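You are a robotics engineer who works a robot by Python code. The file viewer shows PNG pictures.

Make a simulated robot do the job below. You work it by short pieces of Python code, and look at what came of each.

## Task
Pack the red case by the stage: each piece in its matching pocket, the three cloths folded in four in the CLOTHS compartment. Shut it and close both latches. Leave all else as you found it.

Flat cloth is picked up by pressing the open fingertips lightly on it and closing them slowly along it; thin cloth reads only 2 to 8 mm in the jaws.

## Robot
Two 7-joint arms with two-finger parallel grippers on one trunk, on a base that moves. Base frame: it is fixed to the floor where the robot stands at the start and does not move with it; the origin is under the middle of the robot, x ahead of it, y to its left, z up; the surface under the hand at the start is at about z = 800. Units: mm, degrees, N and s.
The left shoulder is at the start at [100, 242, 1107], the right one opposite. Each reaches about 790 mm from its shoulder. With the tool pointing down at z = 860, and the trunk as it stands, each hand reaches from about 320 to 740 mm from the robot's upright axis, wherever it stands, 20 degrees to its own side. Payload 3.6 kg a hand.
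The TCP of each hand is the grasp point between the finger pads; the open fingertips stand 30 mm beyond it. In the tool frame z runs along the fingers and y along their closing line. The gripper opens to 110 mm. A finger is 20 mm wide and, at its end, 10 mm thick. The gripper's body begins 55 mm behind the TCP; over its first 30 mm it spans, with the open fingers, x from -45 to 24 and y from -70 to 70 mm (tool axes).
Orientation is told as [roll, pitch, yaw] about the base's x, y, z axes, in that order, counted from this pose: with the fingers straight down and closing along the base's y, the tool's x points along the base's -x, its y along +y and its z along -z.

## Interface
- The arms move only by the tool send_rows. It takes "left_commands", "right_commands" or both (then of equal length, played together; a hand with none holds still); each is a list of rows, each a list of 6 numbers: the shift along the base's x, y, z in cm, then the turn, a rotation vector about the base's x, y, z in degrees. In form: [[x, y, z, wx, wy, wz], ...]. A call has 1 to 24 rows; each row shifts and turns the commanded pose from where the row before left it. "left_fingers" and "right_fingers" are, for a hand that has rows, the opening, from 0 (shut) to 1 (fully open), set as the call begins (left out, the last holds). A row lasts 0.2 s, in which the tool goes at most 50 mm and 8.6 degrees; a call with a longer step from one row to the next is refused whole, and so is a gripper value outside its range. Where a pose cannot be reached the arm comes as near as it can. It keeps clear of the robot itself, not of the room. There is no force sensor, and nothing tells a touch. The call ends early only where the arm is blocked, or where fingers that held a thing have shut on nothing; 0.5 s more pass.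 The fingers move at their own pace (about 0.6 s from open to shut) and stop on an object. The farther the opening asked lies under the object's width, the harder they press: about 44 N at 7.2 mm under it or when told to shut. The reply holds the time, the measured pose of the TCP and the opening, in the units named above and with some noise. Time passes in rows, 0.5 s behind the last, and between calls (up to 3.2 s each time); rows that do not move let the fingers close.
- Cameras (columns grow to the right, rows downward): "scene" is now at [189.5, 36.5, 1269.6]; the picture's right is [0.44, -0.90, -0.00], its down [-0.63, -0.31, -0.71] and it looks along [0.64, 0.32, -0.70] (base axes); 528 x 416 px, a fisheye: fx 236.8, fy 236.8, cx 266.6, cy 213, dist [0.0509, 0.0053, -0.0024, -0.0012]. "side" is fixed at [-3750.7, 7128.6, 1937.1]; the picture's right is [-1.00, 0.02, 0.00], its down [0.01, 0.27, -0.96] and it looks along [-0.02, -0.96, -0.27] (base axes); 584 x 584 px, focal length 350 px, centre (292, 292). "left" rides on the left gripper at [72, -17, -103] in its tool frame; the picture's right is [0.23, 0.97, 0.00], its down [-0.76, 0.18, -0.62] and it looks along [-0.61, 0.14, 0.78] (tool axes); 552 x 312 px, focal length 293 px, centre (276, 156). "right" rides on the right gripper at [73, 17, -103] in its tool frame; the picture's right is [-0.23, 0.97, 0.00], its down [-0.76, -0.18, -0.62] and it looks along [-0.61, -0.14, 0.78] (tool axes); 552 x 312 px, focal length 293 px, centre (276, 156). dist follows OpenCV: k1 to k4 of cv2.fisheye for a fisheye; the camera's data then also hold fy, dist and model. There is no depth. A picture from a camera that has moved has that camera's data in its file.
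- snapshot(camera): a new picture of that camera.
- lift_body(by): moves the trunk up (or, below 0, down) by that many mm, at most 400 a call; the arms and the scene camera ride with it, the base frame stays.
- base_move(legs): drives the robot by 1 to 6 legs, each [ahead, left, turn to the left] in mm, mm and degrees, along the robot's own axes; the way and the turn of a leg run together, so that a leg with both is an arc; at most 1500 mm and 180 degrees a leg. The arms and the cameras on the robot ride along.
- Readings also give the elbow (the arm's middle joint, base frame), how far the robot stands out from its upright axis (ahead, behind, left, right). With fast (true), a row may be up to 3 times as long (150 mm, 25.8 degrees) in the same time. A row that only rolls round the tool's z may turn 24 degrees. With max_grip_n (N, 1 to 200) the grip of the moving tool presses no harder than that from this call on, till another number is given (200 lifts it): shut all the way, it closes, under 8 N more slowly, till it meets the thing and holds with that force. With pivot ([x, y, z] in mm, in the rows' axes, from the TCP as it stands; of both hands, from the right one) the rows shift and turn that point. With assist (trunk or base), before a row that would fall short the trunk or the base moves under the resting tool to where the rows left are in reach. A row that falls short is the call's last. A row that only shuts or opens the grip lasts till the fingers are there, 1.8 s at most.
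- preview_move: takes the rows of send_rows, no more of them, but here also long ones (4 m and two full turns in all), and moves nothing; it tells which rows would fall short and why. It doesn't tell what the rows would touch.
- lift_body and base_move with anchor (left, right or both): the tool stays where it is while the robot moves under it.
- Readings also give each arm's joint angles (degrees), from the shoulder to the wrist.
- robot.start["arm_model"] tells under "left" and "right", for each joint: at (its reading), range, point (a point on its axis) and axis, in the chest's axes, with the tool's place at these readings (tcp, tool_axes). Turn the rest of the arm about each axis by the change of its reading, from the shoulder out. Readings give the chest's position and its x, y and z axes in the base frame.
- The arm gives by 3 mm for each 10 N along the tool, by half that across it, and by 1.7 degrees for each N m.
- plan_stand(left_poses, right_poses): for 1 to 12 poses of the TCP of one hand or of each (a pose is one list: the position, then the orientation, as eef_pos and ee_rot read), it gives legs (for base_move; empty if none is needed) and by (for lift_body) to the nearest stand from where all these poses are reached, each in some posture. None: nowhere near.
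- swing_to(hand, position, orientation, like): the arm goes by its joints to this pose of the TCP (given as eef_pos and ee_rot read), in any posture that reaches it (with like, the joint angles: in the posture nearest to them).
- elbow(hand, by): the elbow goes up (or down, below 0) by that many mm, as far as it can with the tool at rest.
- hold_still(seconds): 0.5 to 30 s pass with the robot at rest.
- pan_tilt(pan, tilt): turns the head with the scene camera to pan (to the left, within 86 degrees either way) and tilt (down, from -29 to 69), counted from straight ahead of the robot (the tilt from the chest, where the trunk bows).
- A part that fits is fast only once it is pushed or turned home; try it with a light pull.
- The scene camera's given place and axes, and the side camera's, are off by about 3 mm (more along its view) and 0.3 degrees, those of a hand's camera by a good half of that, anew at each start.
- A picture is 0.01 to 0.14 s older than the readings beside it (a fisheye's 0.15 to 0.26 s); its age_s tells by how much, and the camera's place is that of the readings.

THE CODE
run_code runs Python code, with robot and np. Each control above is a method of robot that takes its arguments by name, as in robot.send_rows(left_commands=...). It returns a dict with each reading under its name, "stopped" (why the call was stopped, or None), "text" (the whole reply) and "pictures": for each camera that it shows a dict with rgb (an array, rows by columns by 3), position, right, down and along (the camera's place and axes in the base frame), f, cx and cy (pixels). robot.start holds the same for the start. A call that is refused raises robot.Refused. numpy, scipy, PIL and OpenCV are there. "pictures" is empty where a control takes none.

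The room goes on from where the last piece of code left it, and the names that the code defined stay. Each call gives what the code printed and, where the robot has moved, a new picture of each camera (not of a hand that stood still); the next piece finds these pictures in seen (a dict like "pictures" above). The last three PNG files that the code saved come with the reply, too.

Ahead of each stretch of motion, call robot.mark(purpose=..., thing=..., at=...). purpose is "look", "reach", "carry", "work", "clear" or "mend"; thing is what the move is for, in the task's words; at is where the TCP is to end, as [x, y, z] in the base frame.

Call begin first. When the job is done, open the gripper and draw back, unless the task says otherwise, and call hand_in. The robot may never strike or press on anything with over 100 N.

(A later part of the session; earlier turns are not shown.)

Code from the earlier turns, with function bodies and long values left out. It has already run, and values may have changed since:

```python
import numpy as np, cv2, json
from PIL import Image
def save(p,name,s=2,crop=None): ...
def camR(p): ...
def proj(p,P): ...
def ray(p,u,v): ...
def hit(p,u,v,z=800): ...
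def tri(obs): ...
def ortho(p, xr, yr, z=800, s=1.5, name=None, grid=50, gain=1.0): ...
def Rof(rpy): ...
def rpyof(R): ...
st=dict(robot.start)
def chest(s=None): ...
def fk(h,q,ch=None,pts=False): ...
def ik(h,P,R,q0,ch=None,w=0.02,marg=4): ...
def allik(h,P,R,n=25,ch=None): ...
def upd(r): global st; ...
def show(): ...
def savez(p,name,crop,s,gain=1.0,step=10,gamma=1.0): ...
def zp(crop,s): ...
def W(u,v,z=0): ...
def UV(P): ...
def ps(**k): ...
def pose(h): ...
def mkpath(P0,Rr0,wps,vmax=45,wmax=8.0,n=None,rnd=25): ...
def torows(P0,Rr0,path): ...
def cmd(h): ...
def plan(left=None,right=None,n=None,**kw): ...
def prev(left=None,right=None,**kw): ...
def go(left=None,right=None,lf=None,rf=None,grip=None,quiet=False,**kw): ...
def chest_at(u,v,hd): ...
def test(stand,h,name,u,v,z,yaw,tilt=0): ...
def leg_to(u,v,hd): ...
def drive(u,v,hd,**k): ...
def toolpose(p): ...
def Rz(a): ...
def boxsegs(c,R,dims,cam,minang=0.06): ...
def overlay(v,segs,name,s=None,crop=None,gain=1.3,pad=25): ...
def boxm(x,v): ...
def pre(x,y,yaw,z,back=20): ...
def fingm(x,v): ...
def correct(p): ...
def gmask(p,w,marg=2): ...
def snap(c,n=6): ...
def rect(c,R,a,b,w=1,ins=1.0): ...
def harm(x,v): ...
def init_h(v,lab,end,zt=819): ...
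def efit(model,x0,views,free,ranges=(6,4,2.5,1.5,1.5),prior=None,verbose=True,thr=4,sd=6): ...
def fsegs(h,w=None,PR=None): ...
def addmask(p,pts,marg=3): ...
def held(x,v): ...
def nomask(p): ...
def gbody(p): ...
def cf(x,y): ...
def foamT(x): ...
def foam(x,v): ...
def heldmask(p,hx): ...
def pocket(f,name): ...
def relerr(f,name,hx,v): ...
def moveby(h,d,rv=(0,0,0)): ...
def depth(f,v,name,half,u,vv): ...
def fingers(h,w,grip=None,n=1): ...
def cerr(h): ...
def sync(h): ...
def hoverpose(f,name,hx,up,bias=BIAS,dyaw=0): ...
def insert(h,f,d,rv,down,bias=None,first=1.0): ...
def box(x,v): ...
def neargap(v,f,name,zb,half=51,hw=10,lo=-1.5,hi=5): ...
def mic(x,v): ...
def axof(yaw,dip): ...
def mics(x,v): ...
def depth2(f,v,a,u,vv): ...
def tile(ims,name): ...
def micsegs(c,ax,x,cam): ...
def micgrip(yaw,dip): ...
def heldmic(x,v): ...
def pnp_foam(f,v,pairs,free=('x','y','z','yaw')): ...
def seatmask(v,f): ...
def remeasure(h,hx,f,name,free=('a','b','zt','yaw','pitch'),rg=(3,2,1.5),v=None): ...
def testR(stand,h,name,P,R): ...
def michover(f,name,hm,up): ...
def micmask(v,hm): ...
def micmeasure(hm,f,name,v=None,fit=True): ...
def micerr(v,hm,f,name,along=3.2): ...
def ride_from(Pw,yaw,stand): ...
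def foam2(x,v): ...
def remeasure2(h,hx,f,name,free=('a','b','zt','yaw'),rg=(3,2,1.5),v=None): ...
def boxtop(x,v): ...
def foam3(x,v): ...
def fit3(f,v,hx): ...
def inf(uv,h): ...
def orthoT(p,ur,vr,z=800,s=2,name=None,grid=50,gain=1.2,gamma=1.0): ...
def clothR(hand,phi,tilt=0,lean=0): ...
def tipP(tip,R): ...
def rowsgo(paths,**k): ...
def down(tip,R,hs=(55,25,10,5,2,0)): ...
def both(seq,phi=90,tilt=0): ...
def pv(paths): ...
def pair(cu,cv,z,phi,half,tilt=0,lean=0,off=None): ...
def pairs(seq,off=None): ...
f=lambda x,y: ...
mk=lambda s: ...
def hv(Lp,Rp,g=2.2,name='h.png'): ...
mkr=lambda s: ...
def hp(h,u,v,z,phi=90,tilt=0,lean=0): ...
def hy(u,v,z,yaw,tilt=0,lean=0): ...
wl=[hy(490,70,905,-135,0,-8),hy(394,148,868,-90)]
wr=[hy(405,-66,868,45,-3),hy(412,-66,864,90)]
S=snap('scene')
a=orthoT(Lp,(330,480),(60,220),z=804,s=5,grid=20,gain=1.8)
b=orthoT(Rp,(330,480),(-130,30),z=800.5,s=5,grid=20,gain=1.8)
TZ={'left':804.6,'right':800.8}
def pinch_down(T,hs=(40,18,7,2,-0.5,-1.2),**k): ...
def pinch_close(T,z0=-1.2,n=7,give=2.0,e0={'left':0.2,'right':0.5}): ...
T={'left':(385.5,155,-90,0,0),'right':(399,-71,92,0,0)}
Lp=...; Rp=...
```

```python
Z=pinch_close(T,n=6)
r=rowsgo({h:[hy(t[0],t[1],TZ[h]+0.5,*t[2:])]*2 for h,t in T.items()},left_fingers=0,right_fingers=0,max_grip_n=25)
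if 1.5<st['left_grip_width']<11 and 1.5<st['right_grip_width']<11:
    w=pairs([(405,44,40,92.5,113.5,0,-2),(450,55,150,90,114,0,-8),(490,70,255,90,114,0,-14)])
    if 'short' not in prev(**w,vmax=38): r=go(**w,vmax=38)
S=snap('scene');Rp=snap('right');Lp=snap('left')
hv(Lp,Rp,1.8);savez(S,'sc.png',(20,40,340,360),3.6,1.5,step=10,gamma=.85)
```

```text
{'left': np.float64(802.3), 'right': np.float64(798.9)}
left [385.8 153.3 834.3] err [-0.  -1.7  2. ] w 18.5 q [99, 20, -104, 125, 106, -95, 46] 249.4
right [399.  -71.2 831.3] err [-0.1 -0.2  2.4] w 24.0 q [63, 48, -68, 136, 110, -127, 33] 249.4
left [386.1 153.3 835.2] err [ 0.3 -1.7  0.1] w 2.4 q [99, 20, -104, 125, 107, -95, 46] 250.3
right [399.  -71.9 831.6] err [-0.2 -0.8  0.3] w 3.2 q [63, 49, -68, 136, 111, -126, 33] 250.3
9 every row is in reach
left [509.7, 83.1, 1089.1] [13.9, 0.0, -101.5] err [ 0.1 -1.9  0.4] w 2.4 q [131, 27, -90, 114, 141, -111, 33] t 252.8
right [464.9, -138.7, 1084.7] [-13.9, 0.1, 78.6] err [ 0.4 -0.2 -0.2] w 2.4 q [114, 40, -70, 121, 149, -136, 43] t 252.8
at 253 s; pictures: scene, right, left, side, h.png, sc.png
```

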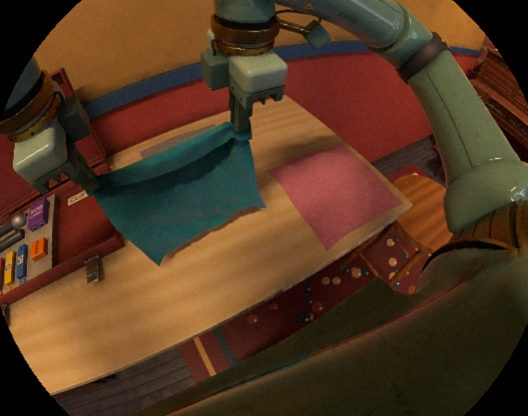

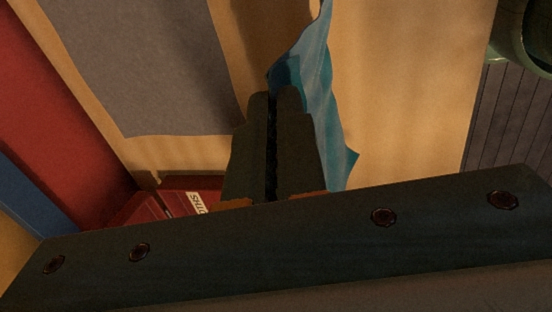

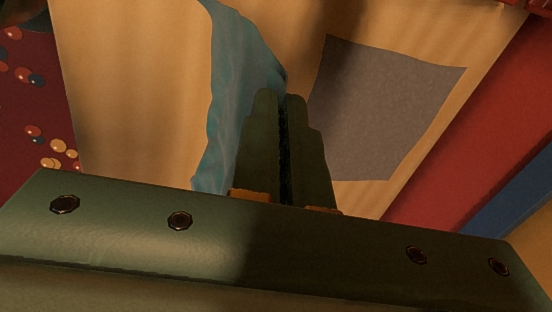

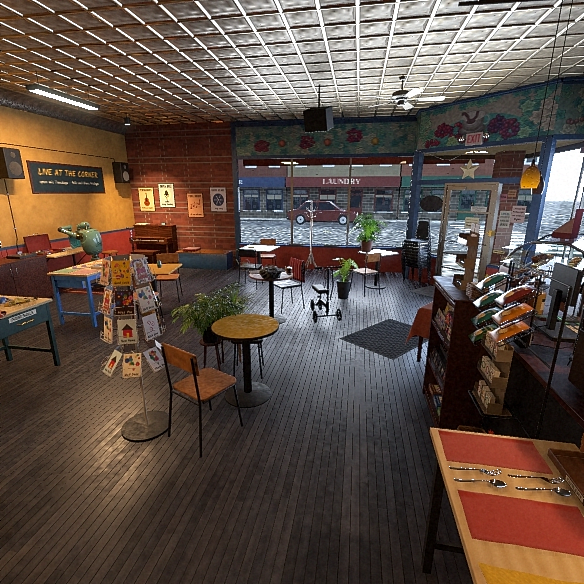

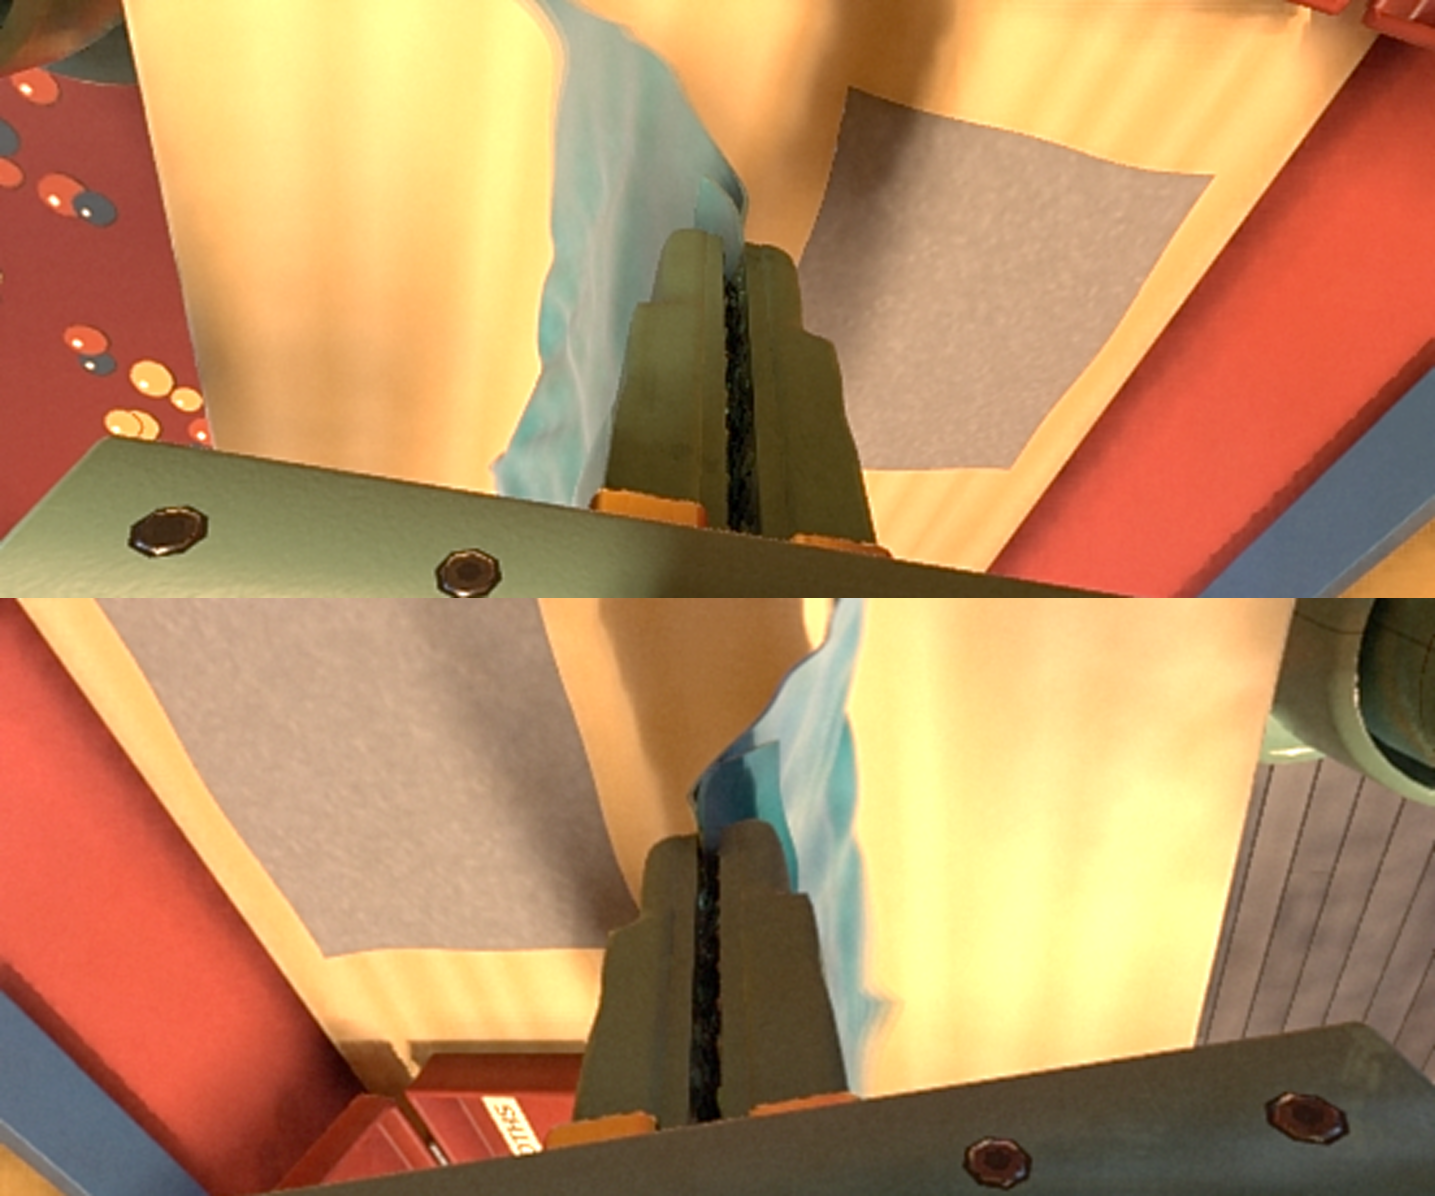

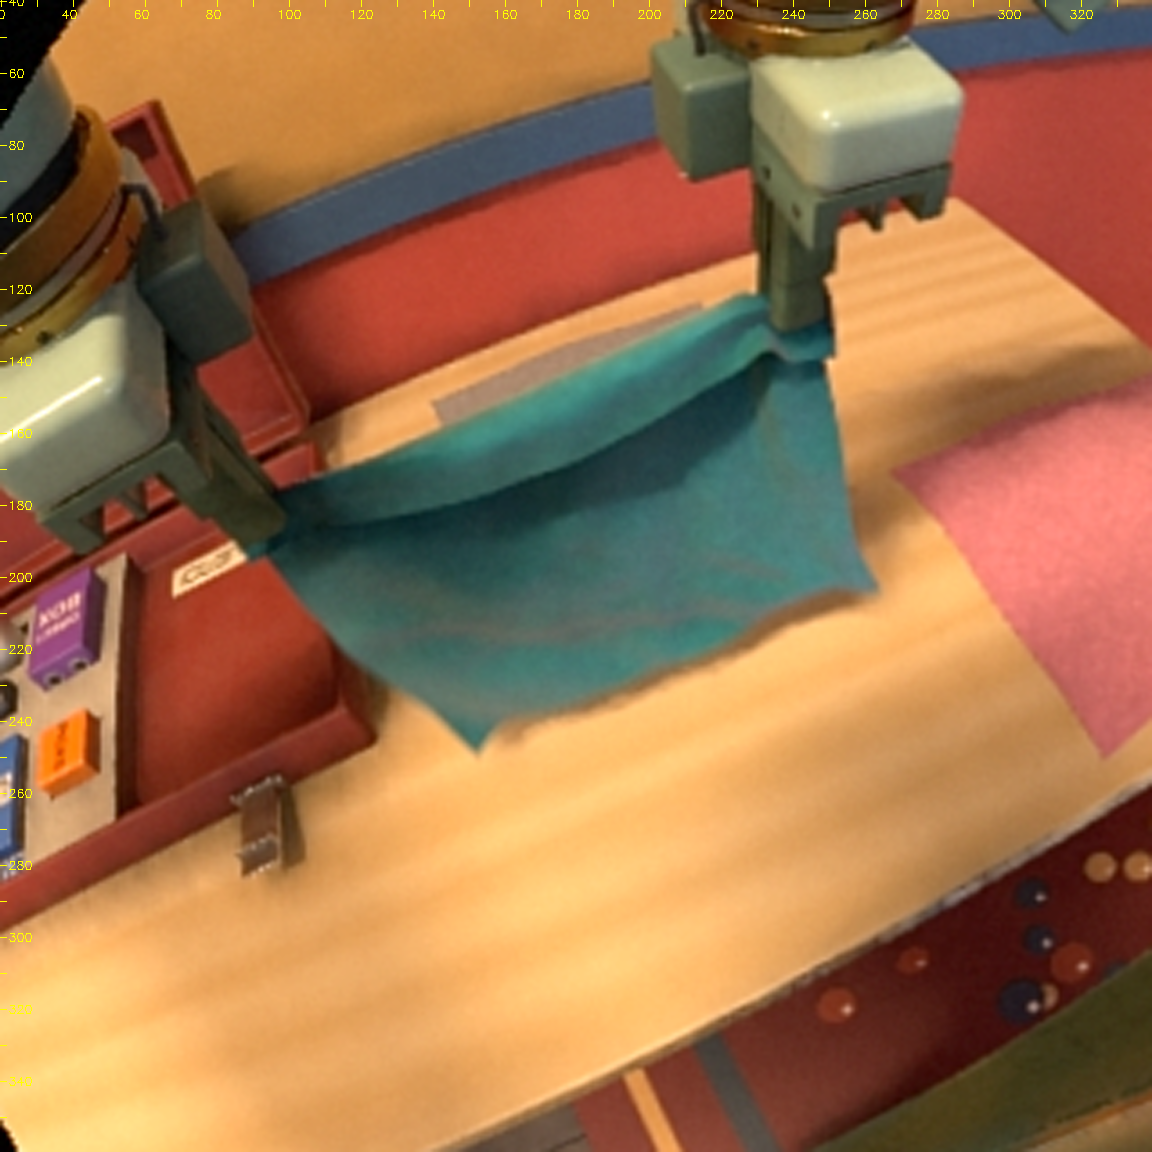

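```python
seq=[(490-10*t,70+135*t,255-8*t,90-90*t,114,0,-14*(1-t)+8*t) for t in np.linspace(0,1,7)[1:]]
w=pairs(seq)
t=prev(**w,wmax=7.5)
ph1=[(480,v,h,0,114,0,l) for v,h,l in((206,234,8),(200,218,8),(182,200,8),(158,178,7),(132,155,6),(106,133,4),(84,115,2),(68,104,0),(62,101,0))]
for s in ph1[::4]+[(480,135,16,0,114,0,-15),(480,185,14,0,114,0,-8)]:
    for h,(P,R) in pair(*s).items(): testR((37,112,0),h,s,P,R)
```

```text
14 every row is in reach
(37, 112, 0) left (480, 206, 234, 0, 114, 0, 8) [ 113.   14.  -77.   74.  155. -153.  -56.] 0.0 0.0
(37, 112, 0) right (480, 206, 234, 0, 114, 0, 8) [143.   1. -97. 106. 150. -80. 119.] 0.0 0.0
(37, 112, 0) left (480, 132, 155, 0, 114, 0, 6) [ 102.    4.  -74.   70.  136. -142.  -60.] 0.0 0.0
(37, 112, 0) right (480, 132, 155, 0, 114, 0, 6) [ 133.   12. -102.  123.  133.  -77.  126.] 0.0 0.0
(37, 112, 0) left (480, 62, 101, 0, 114, 0, 0) [  97.   -4.  -76.   62.  121. -124.  -72.] 0.0 0.0
(37, 112, 0) right (480, 62, 101, 0, 114, 0, 0) [ 125.   19. -106.  131.  125.  -83.  131.] 0.0 0.0
(37, 112, 0) left (480, 135, 16, 0, 114, 0, -15) [ 84.  19. -76.  82. 109. -99. -90.] 0.0 0.0
(37, 112, 0) right (480, 135, 16, 0, 114, 0, -15) [ 118.  -10. -115.  107.  128.  -87.  135.] 0.0 0.0
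(37, 112, 0) left (480, 185, 14, 0, 114, 0, -8) [  85.   23.  -77.   84.  111. -106.  -87.] 0.0 0.0
(37, 112, 0) right (480, 185, 14, 0, 114, 0, -8) [ 113.  -12. -111.  102.  124.  -86.  135.] 0.0 0.0
at 256 s; pictures: scene, side
```

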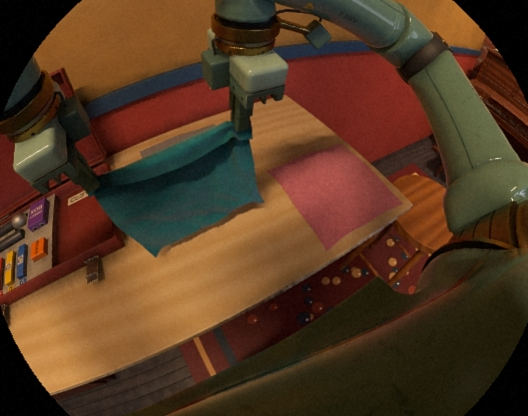

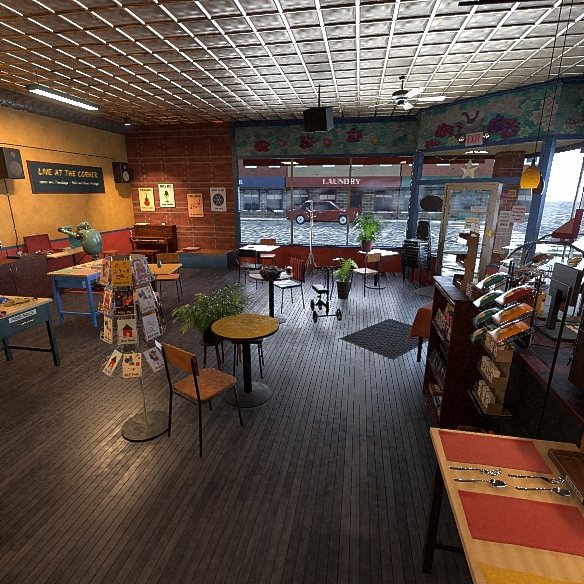

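```python
robot.mark(purpose='work',thing='teal cloth, first fold',at=[float(x) for x in W(480,135,850)])
r=go(**w,wmax=7.0)
```

```text
left [622.7, 78.2, 1081.6] [-7.9, -0.1, 168.7] err [ 0.7 -1.3  0.3] w 2.4 q [119, 15, -85, 75, 154, -142, -64] t 260.1
right [398.8, 123.8, 1077.3] [7.9, 0.0, -11.6] err [ 0.3 -0.7 -0.2] w 2.4 q [138, 2, -91, 106, 148, -88, 127] t 260.1
at 260 s; pictures: scene, right, left, side
```

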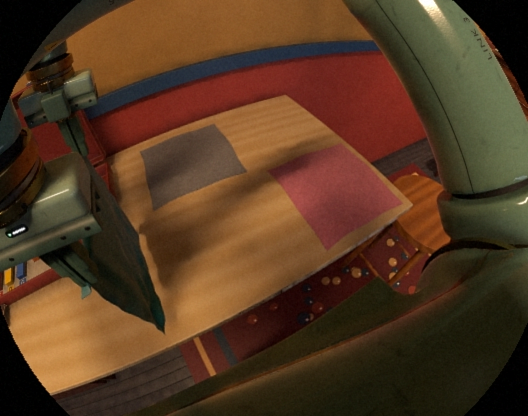

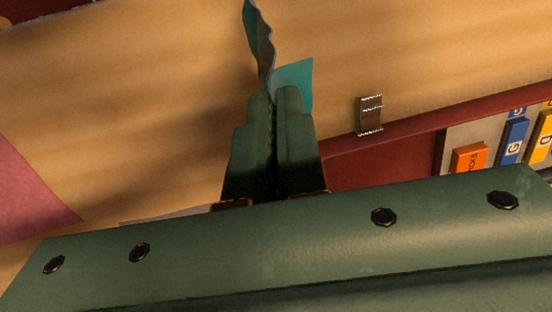

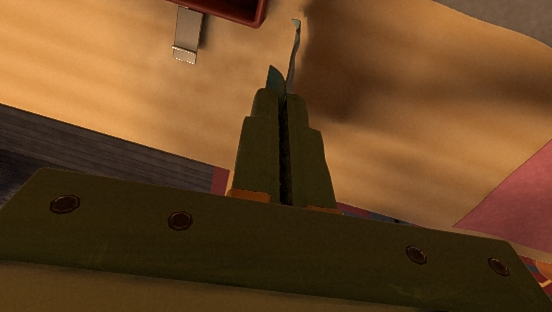

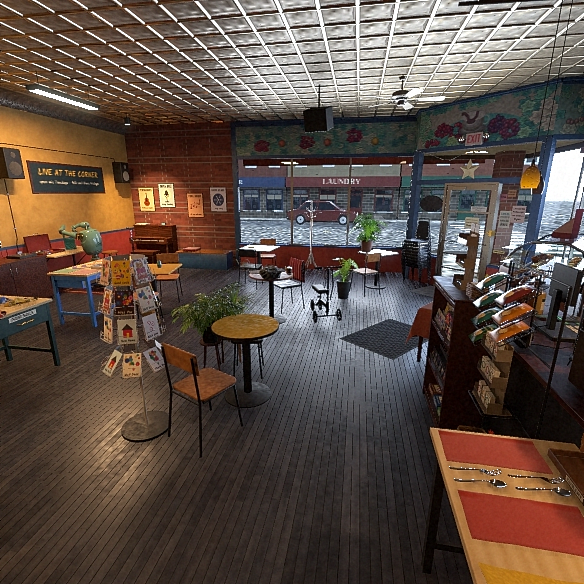

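```python
if pv(pairs(ph1)): r=rowsgo(pairs(ph1))
S=snap('scene');Rp=snap('right');Lp=snap('left')
a=orthoT(Lp,(330,640),(20,240),z=804,s=3.5,grid=20,gain=1.8)
b=orthoT(Rp,(330,640),(20,240),z=800.5,s=3.5,grid=20,gain=1.8)
Image.fromarray(np.hstack([a,b])).save('a.png');orthoT(S,(320,660),(-40,260),z=803,s=3,grid=20,name='sc.png',gain=1.5)
```

```text
every row is in reach
left [595.   60.5 935.5] err [ 0.7 -1.7 -0.1] w 2.4 q [97, -3, -77, 64, 122, -123, -72] 263.4
right [365.8  60.2 931.7] err [-0.5 -1.7 -0.1] w 2.4 q [127, 18, -108, 133, 124, -80, 132] 263.4
at 264 s; pictures: scene, right, left, side, a.png, sc.png
```

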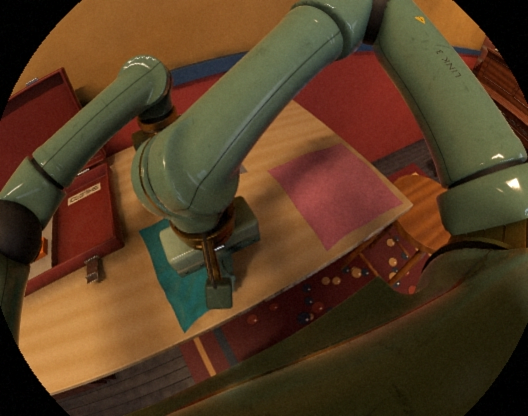

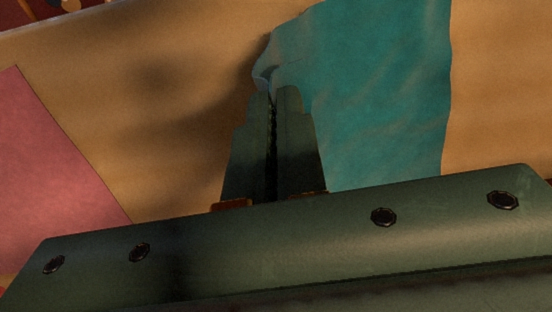

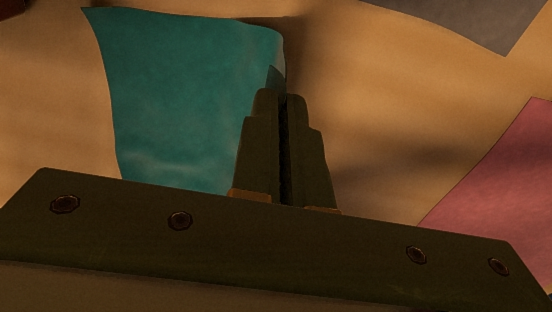

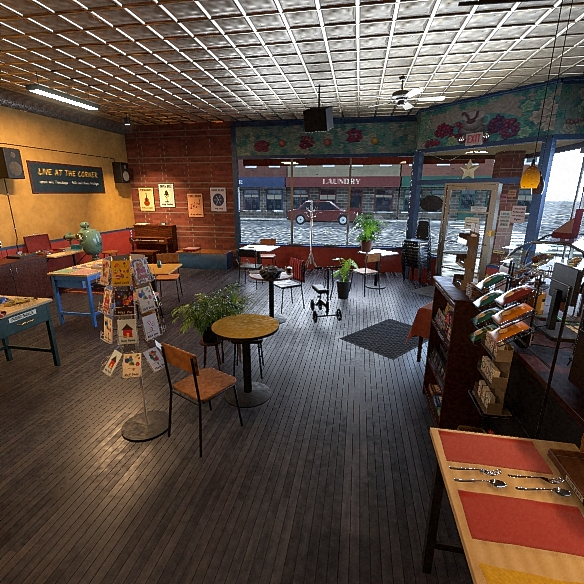

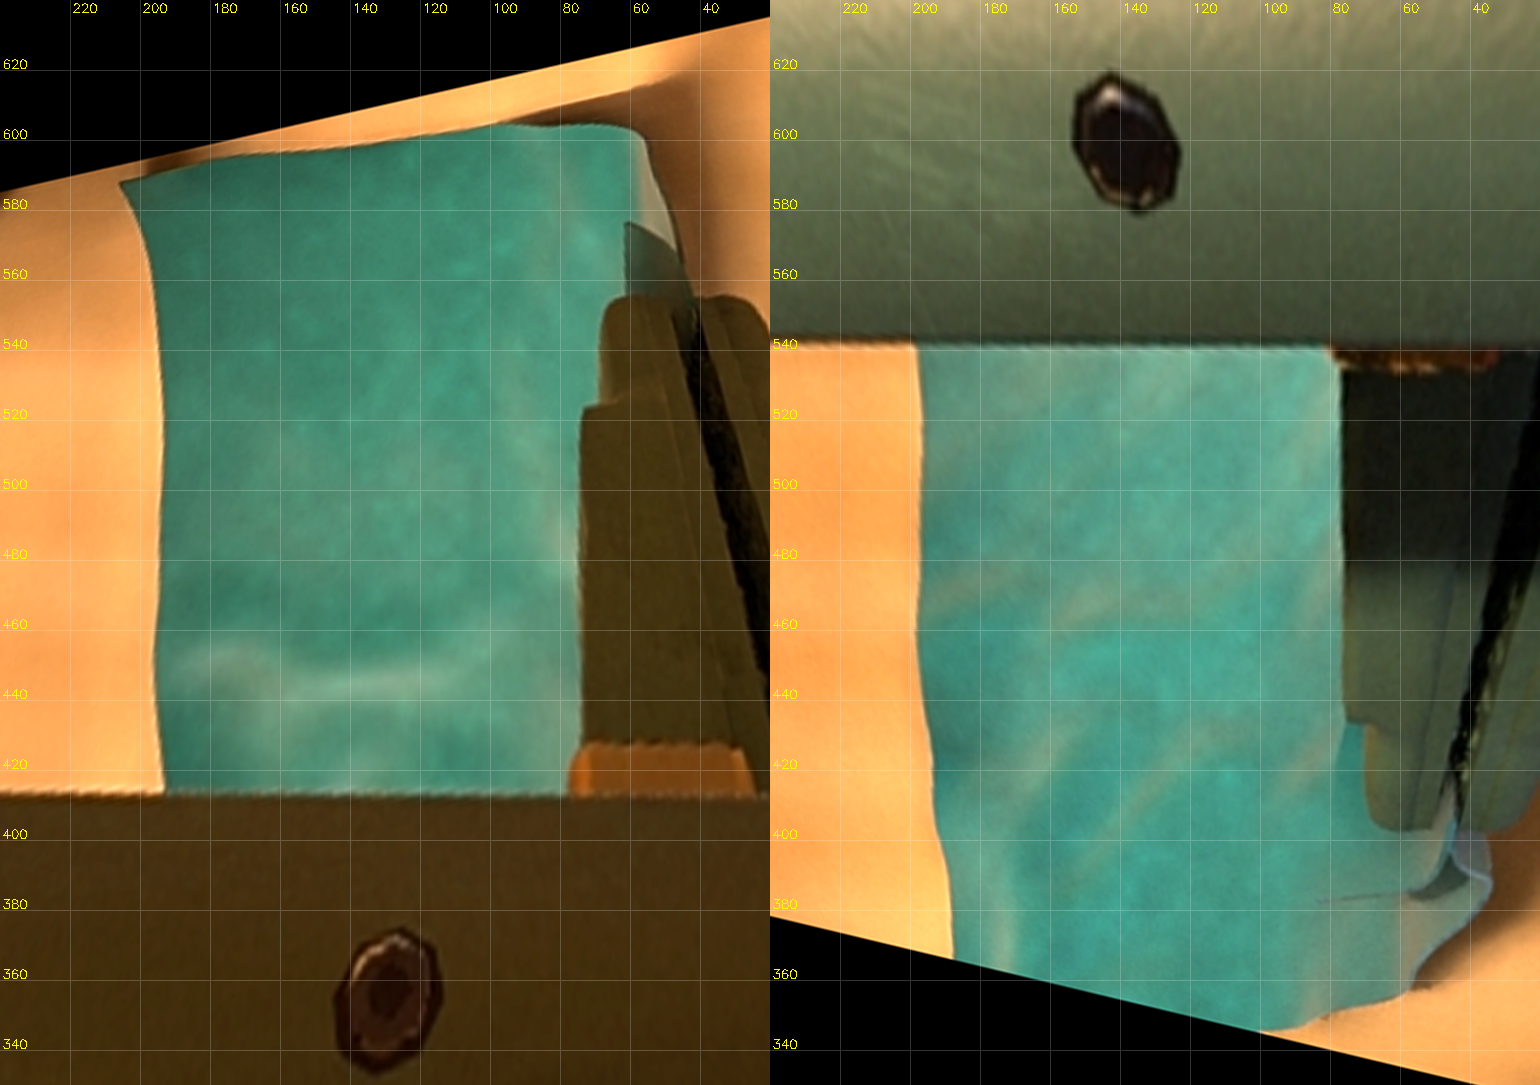

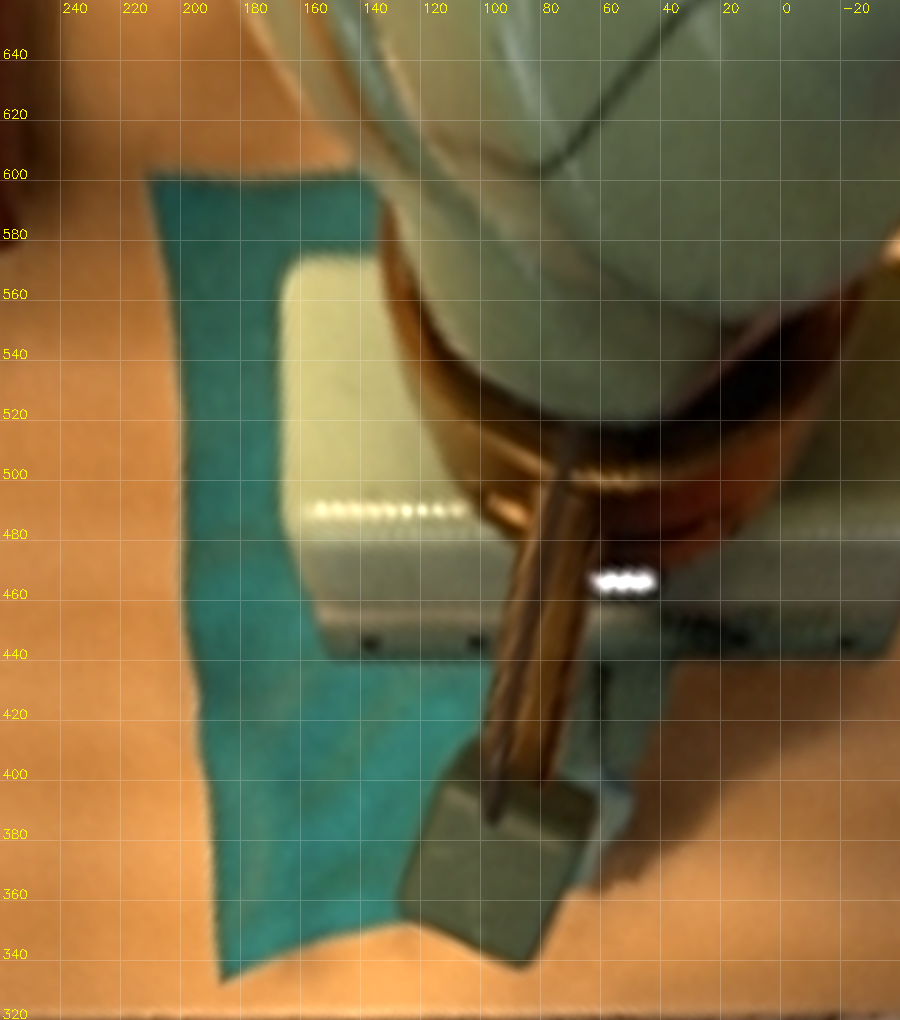

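```python
ph2=[(u,v,h,1.2,114,0,l) for u,v,h,l in((479,67,99,-2),(477,81,90,-5),(474,99,74,-8),(471,115,54,-11),(469,127,34,-13),(468,132,19,-14),(468,133,14,-14))]
if pv(pairs(ph2)): r=rowsgo(pairs(ph2))
S=snap('scene');Rp=snap('right');Lp=snap('left')
a=orthoT(Lp,(330,640),(20,240),z=807,s=3.5,grid=20,gain=1.8)
b=orthoT(Rp,(310,620),(20,240),z=803.5,s=3.5,grid=20,gain=1.8)
Image.fromarray(np.hstack([a,b])).save('a.png');hv(Lp,Rp,1.8)
```

```text
right hand would fall short: row 2, 3, 4, 5, 6, 7 (row 2: the arm would meet the robot's body; short by 6.0 mm and 1.0 degrees; another posture of the arm reaches the last pose; with assist the robot looks for a place from which the rows are in reach)
at 264 s; pictures: scene, side, a.png, h.png
```

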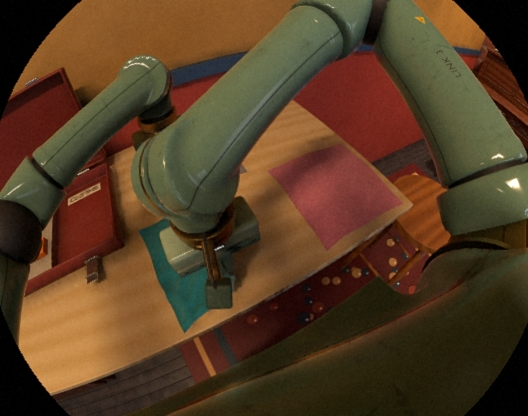

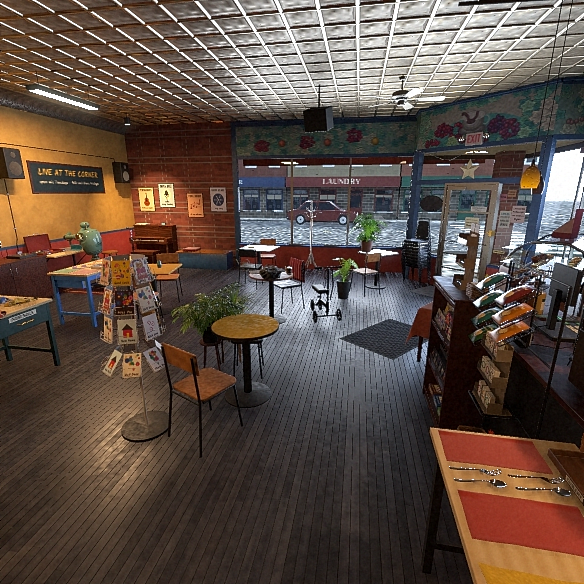

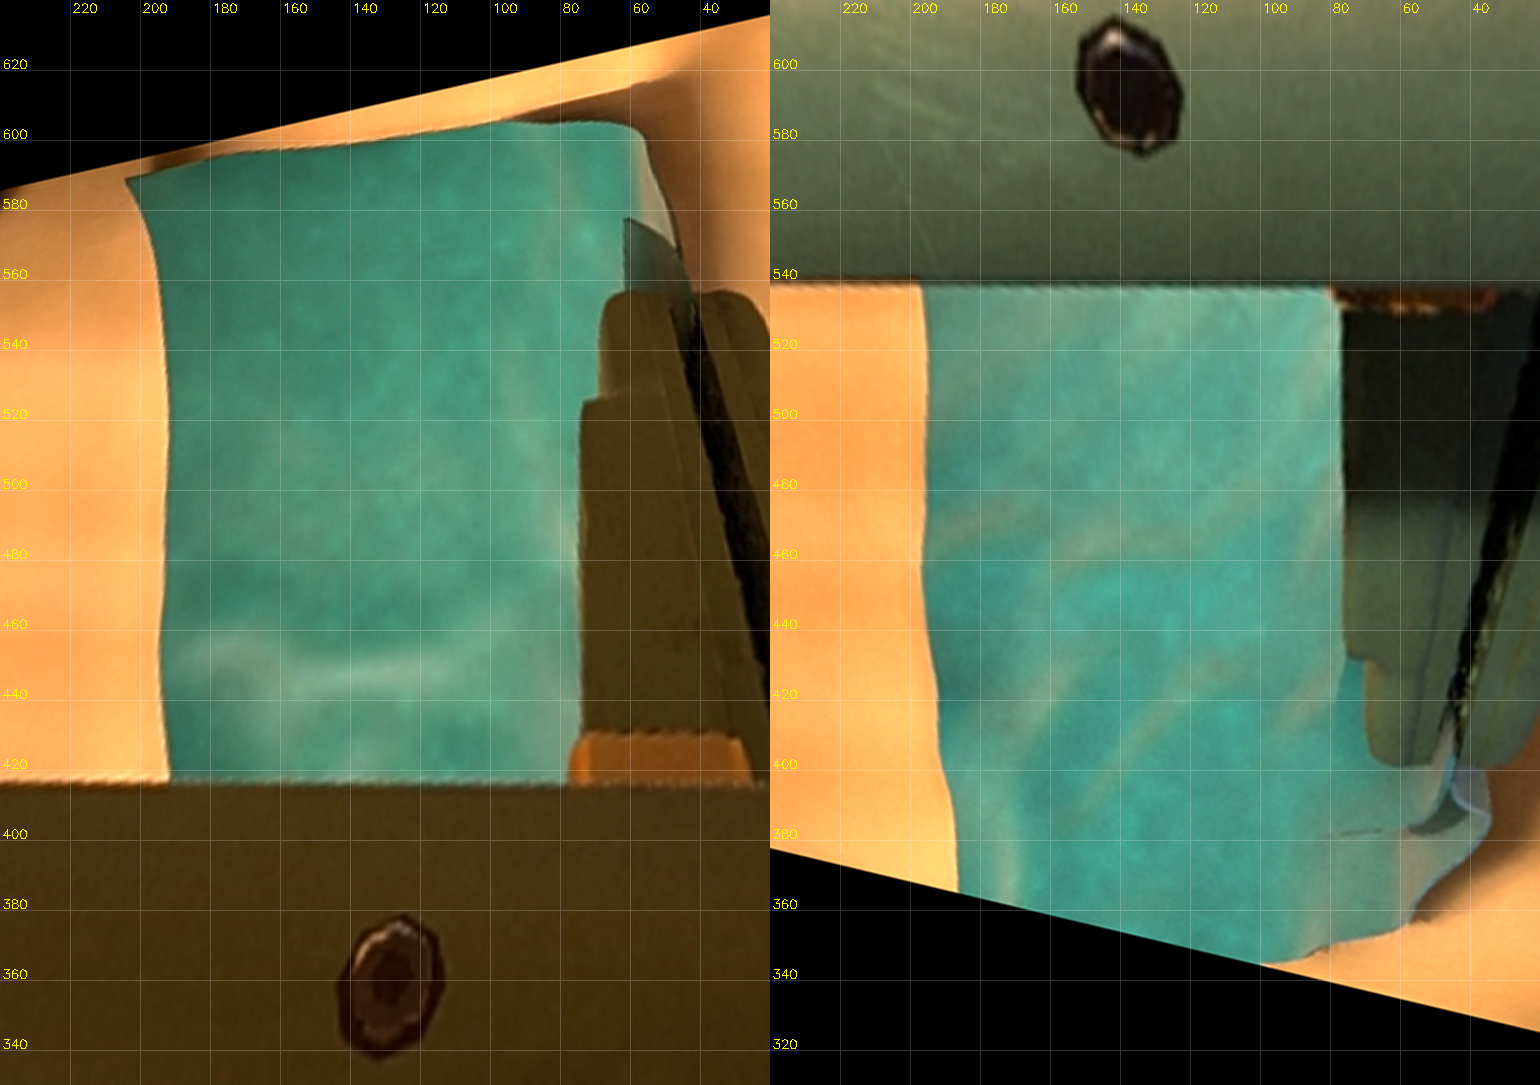

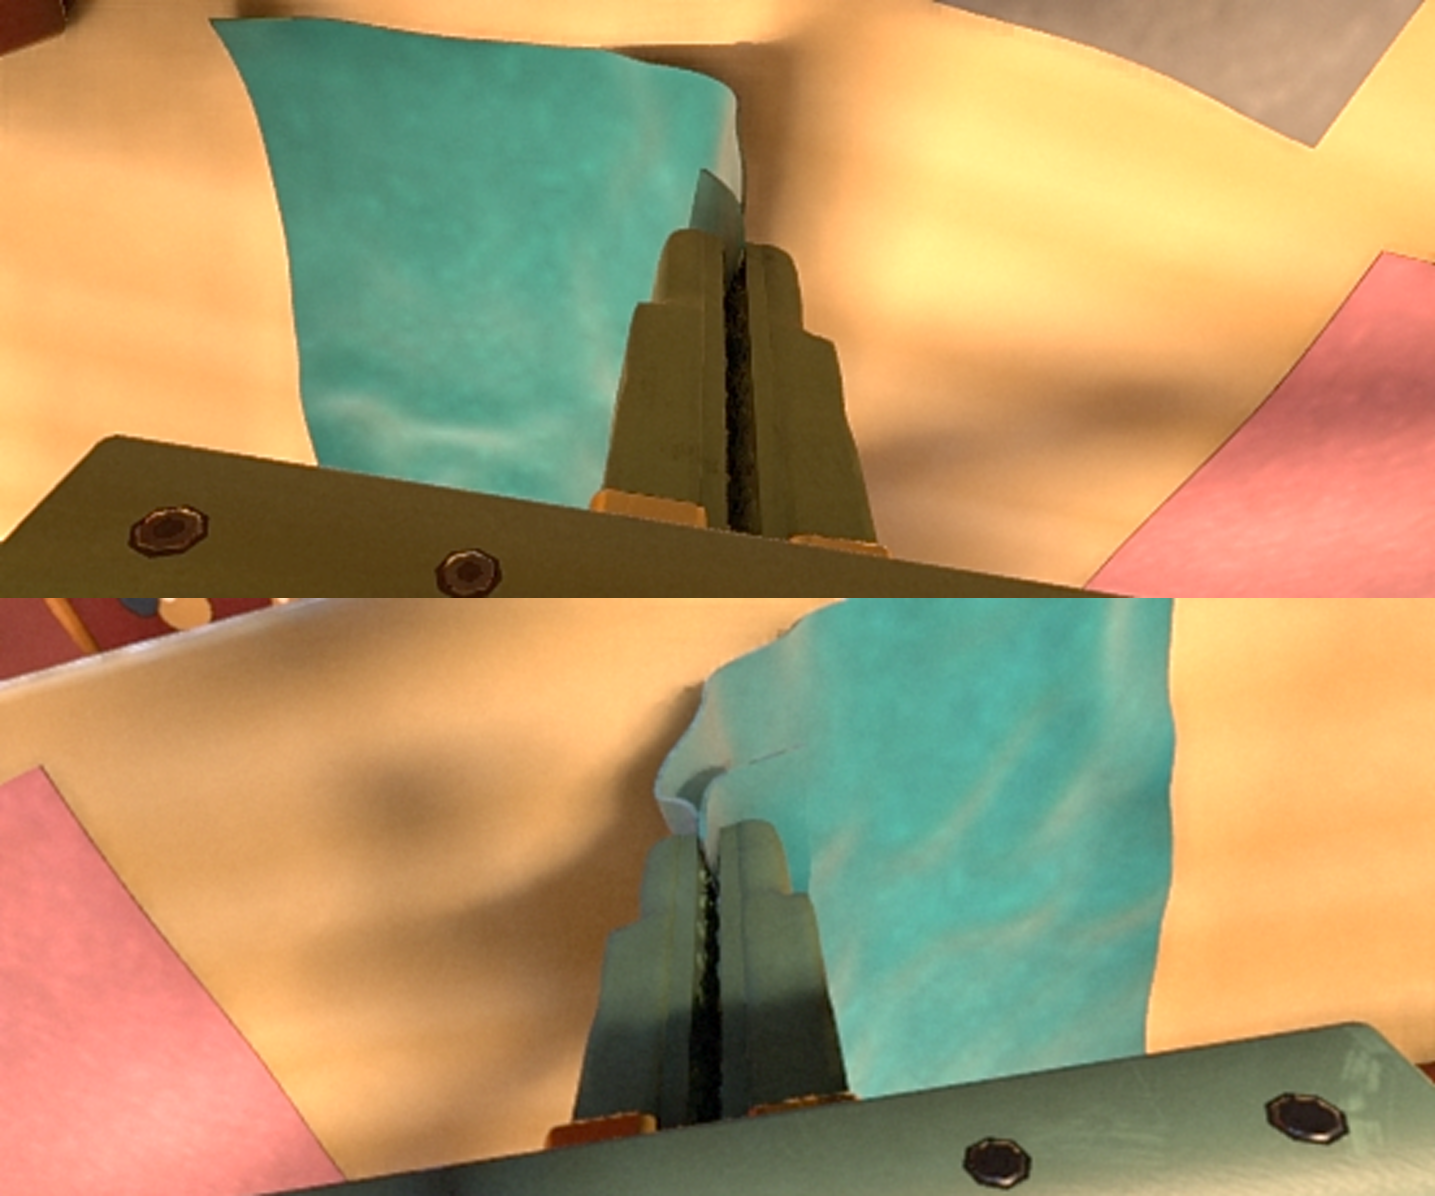

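```python
def ph2paths(rl,rt,pts):
    pl=pairs([(u,v,h,1.2,114,0,l) for u,v,h,l in pts]);n=len(pts)
    pr=[]
    for i,(u,v,h,l) in enumerate(pts):
        t=min(1,(i+1)/4);pr.append(pair(u,v,h,1.2,114,rt*t,rl*t)['right'])
    pl['right']=pr;return pl
pts=[(479,67,99,-2),(477,81,90,-5),(474,99,74,-8),(471,115,54,-11),(469,127,34,-13),(468,132,19,-14),(468,133,14,-14)]
rel=[(468,134,14,-14),(468,140,13,-13),(468,156,11,-12),(468,176,10,-11),(468,192,14,-10),(468,198,40,-8)]
for rl,rt in((0,0),(0,-6),(-5,-8),(5,0),(-8,-12)):
    print(rl,rt);pv(ph2paths(rl,rt,pts+rel))
print(st['right_elbow'] if 'right_elbow' in st else [k for k in st])
```

```text
0 0
right hand would fall short: row 3, 4, 5, 6, 7 (row 3: the arm would meet the robot's body; short by 24.0 mm and 0.0 degrees; another posture of the arm reaches the last pose; with assist the robot looks for a place from which the rows are in reach)
0 -6
every row is in reach
-5 -8
every row is in reach
5 0
right hand would fall short: row 3, 4, 5, 6, 7, 10, 11 (row 3: the arm would meet the robot's body; short by 21.0 mm and 1.0 degrees; another posture of the arm reaches the last pose; with assist the robot looks for a place from which the rows are in reach)
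-8 -12
every row is in reach
[372.8, -282.1, 1224.0]
at 264 s; pictures: scene, side
```

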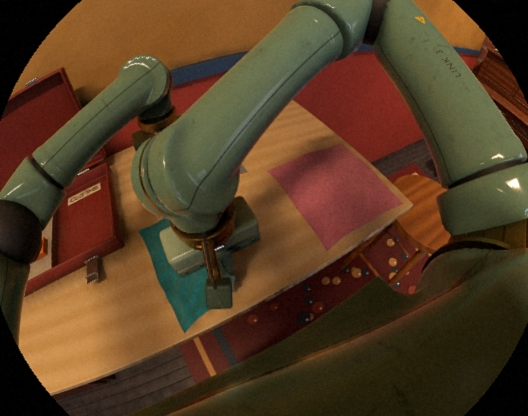

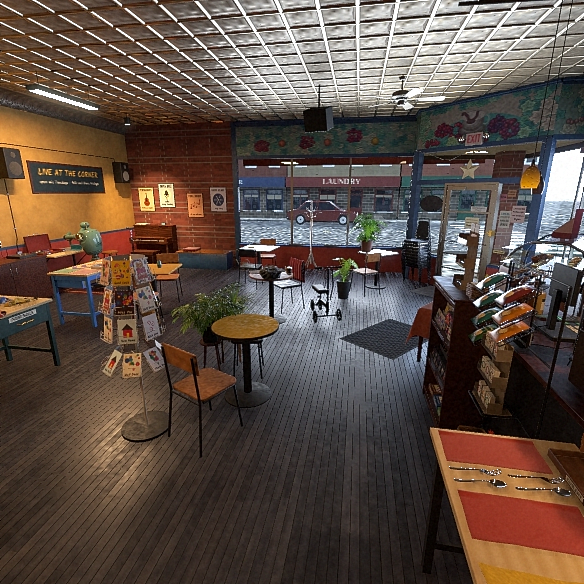

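```python
PL=ph2paths(-6,-8,pts+rel)
if pv(PL): r=rowsgo({h:p[:7] for h,p in PL.items()})
S=snap('scene');Rp=snap('right');Lp=snap('left')
a=orthoT(Lp,(330,640),(20,240),z=807,s=3.5,grid=20,gain=1.8)
b=orthoT(Rp,(310,620),(20,240),z=803.5,s=3.5,grid=20,gain=1.8)
Image.fromarray(np.hstack([a,b])).save('a.png');hv(Lp,Rp,1.8)
```

```text
every row is in reach
left [581.7 141.4 847.8] err [-0.3 -1.2  0.1] w 2.4 q [79, 19, -71, 87, 106, -105, -83] 265.5
right [357.8 132.8 844.8] err [-0.5 -0.9  0.5] w 2.4 q [114, -1, -114, 112, 124, -78, 128] 265.5
at 266 s; pictures: scene, right, left, side, a.png, h.png
```

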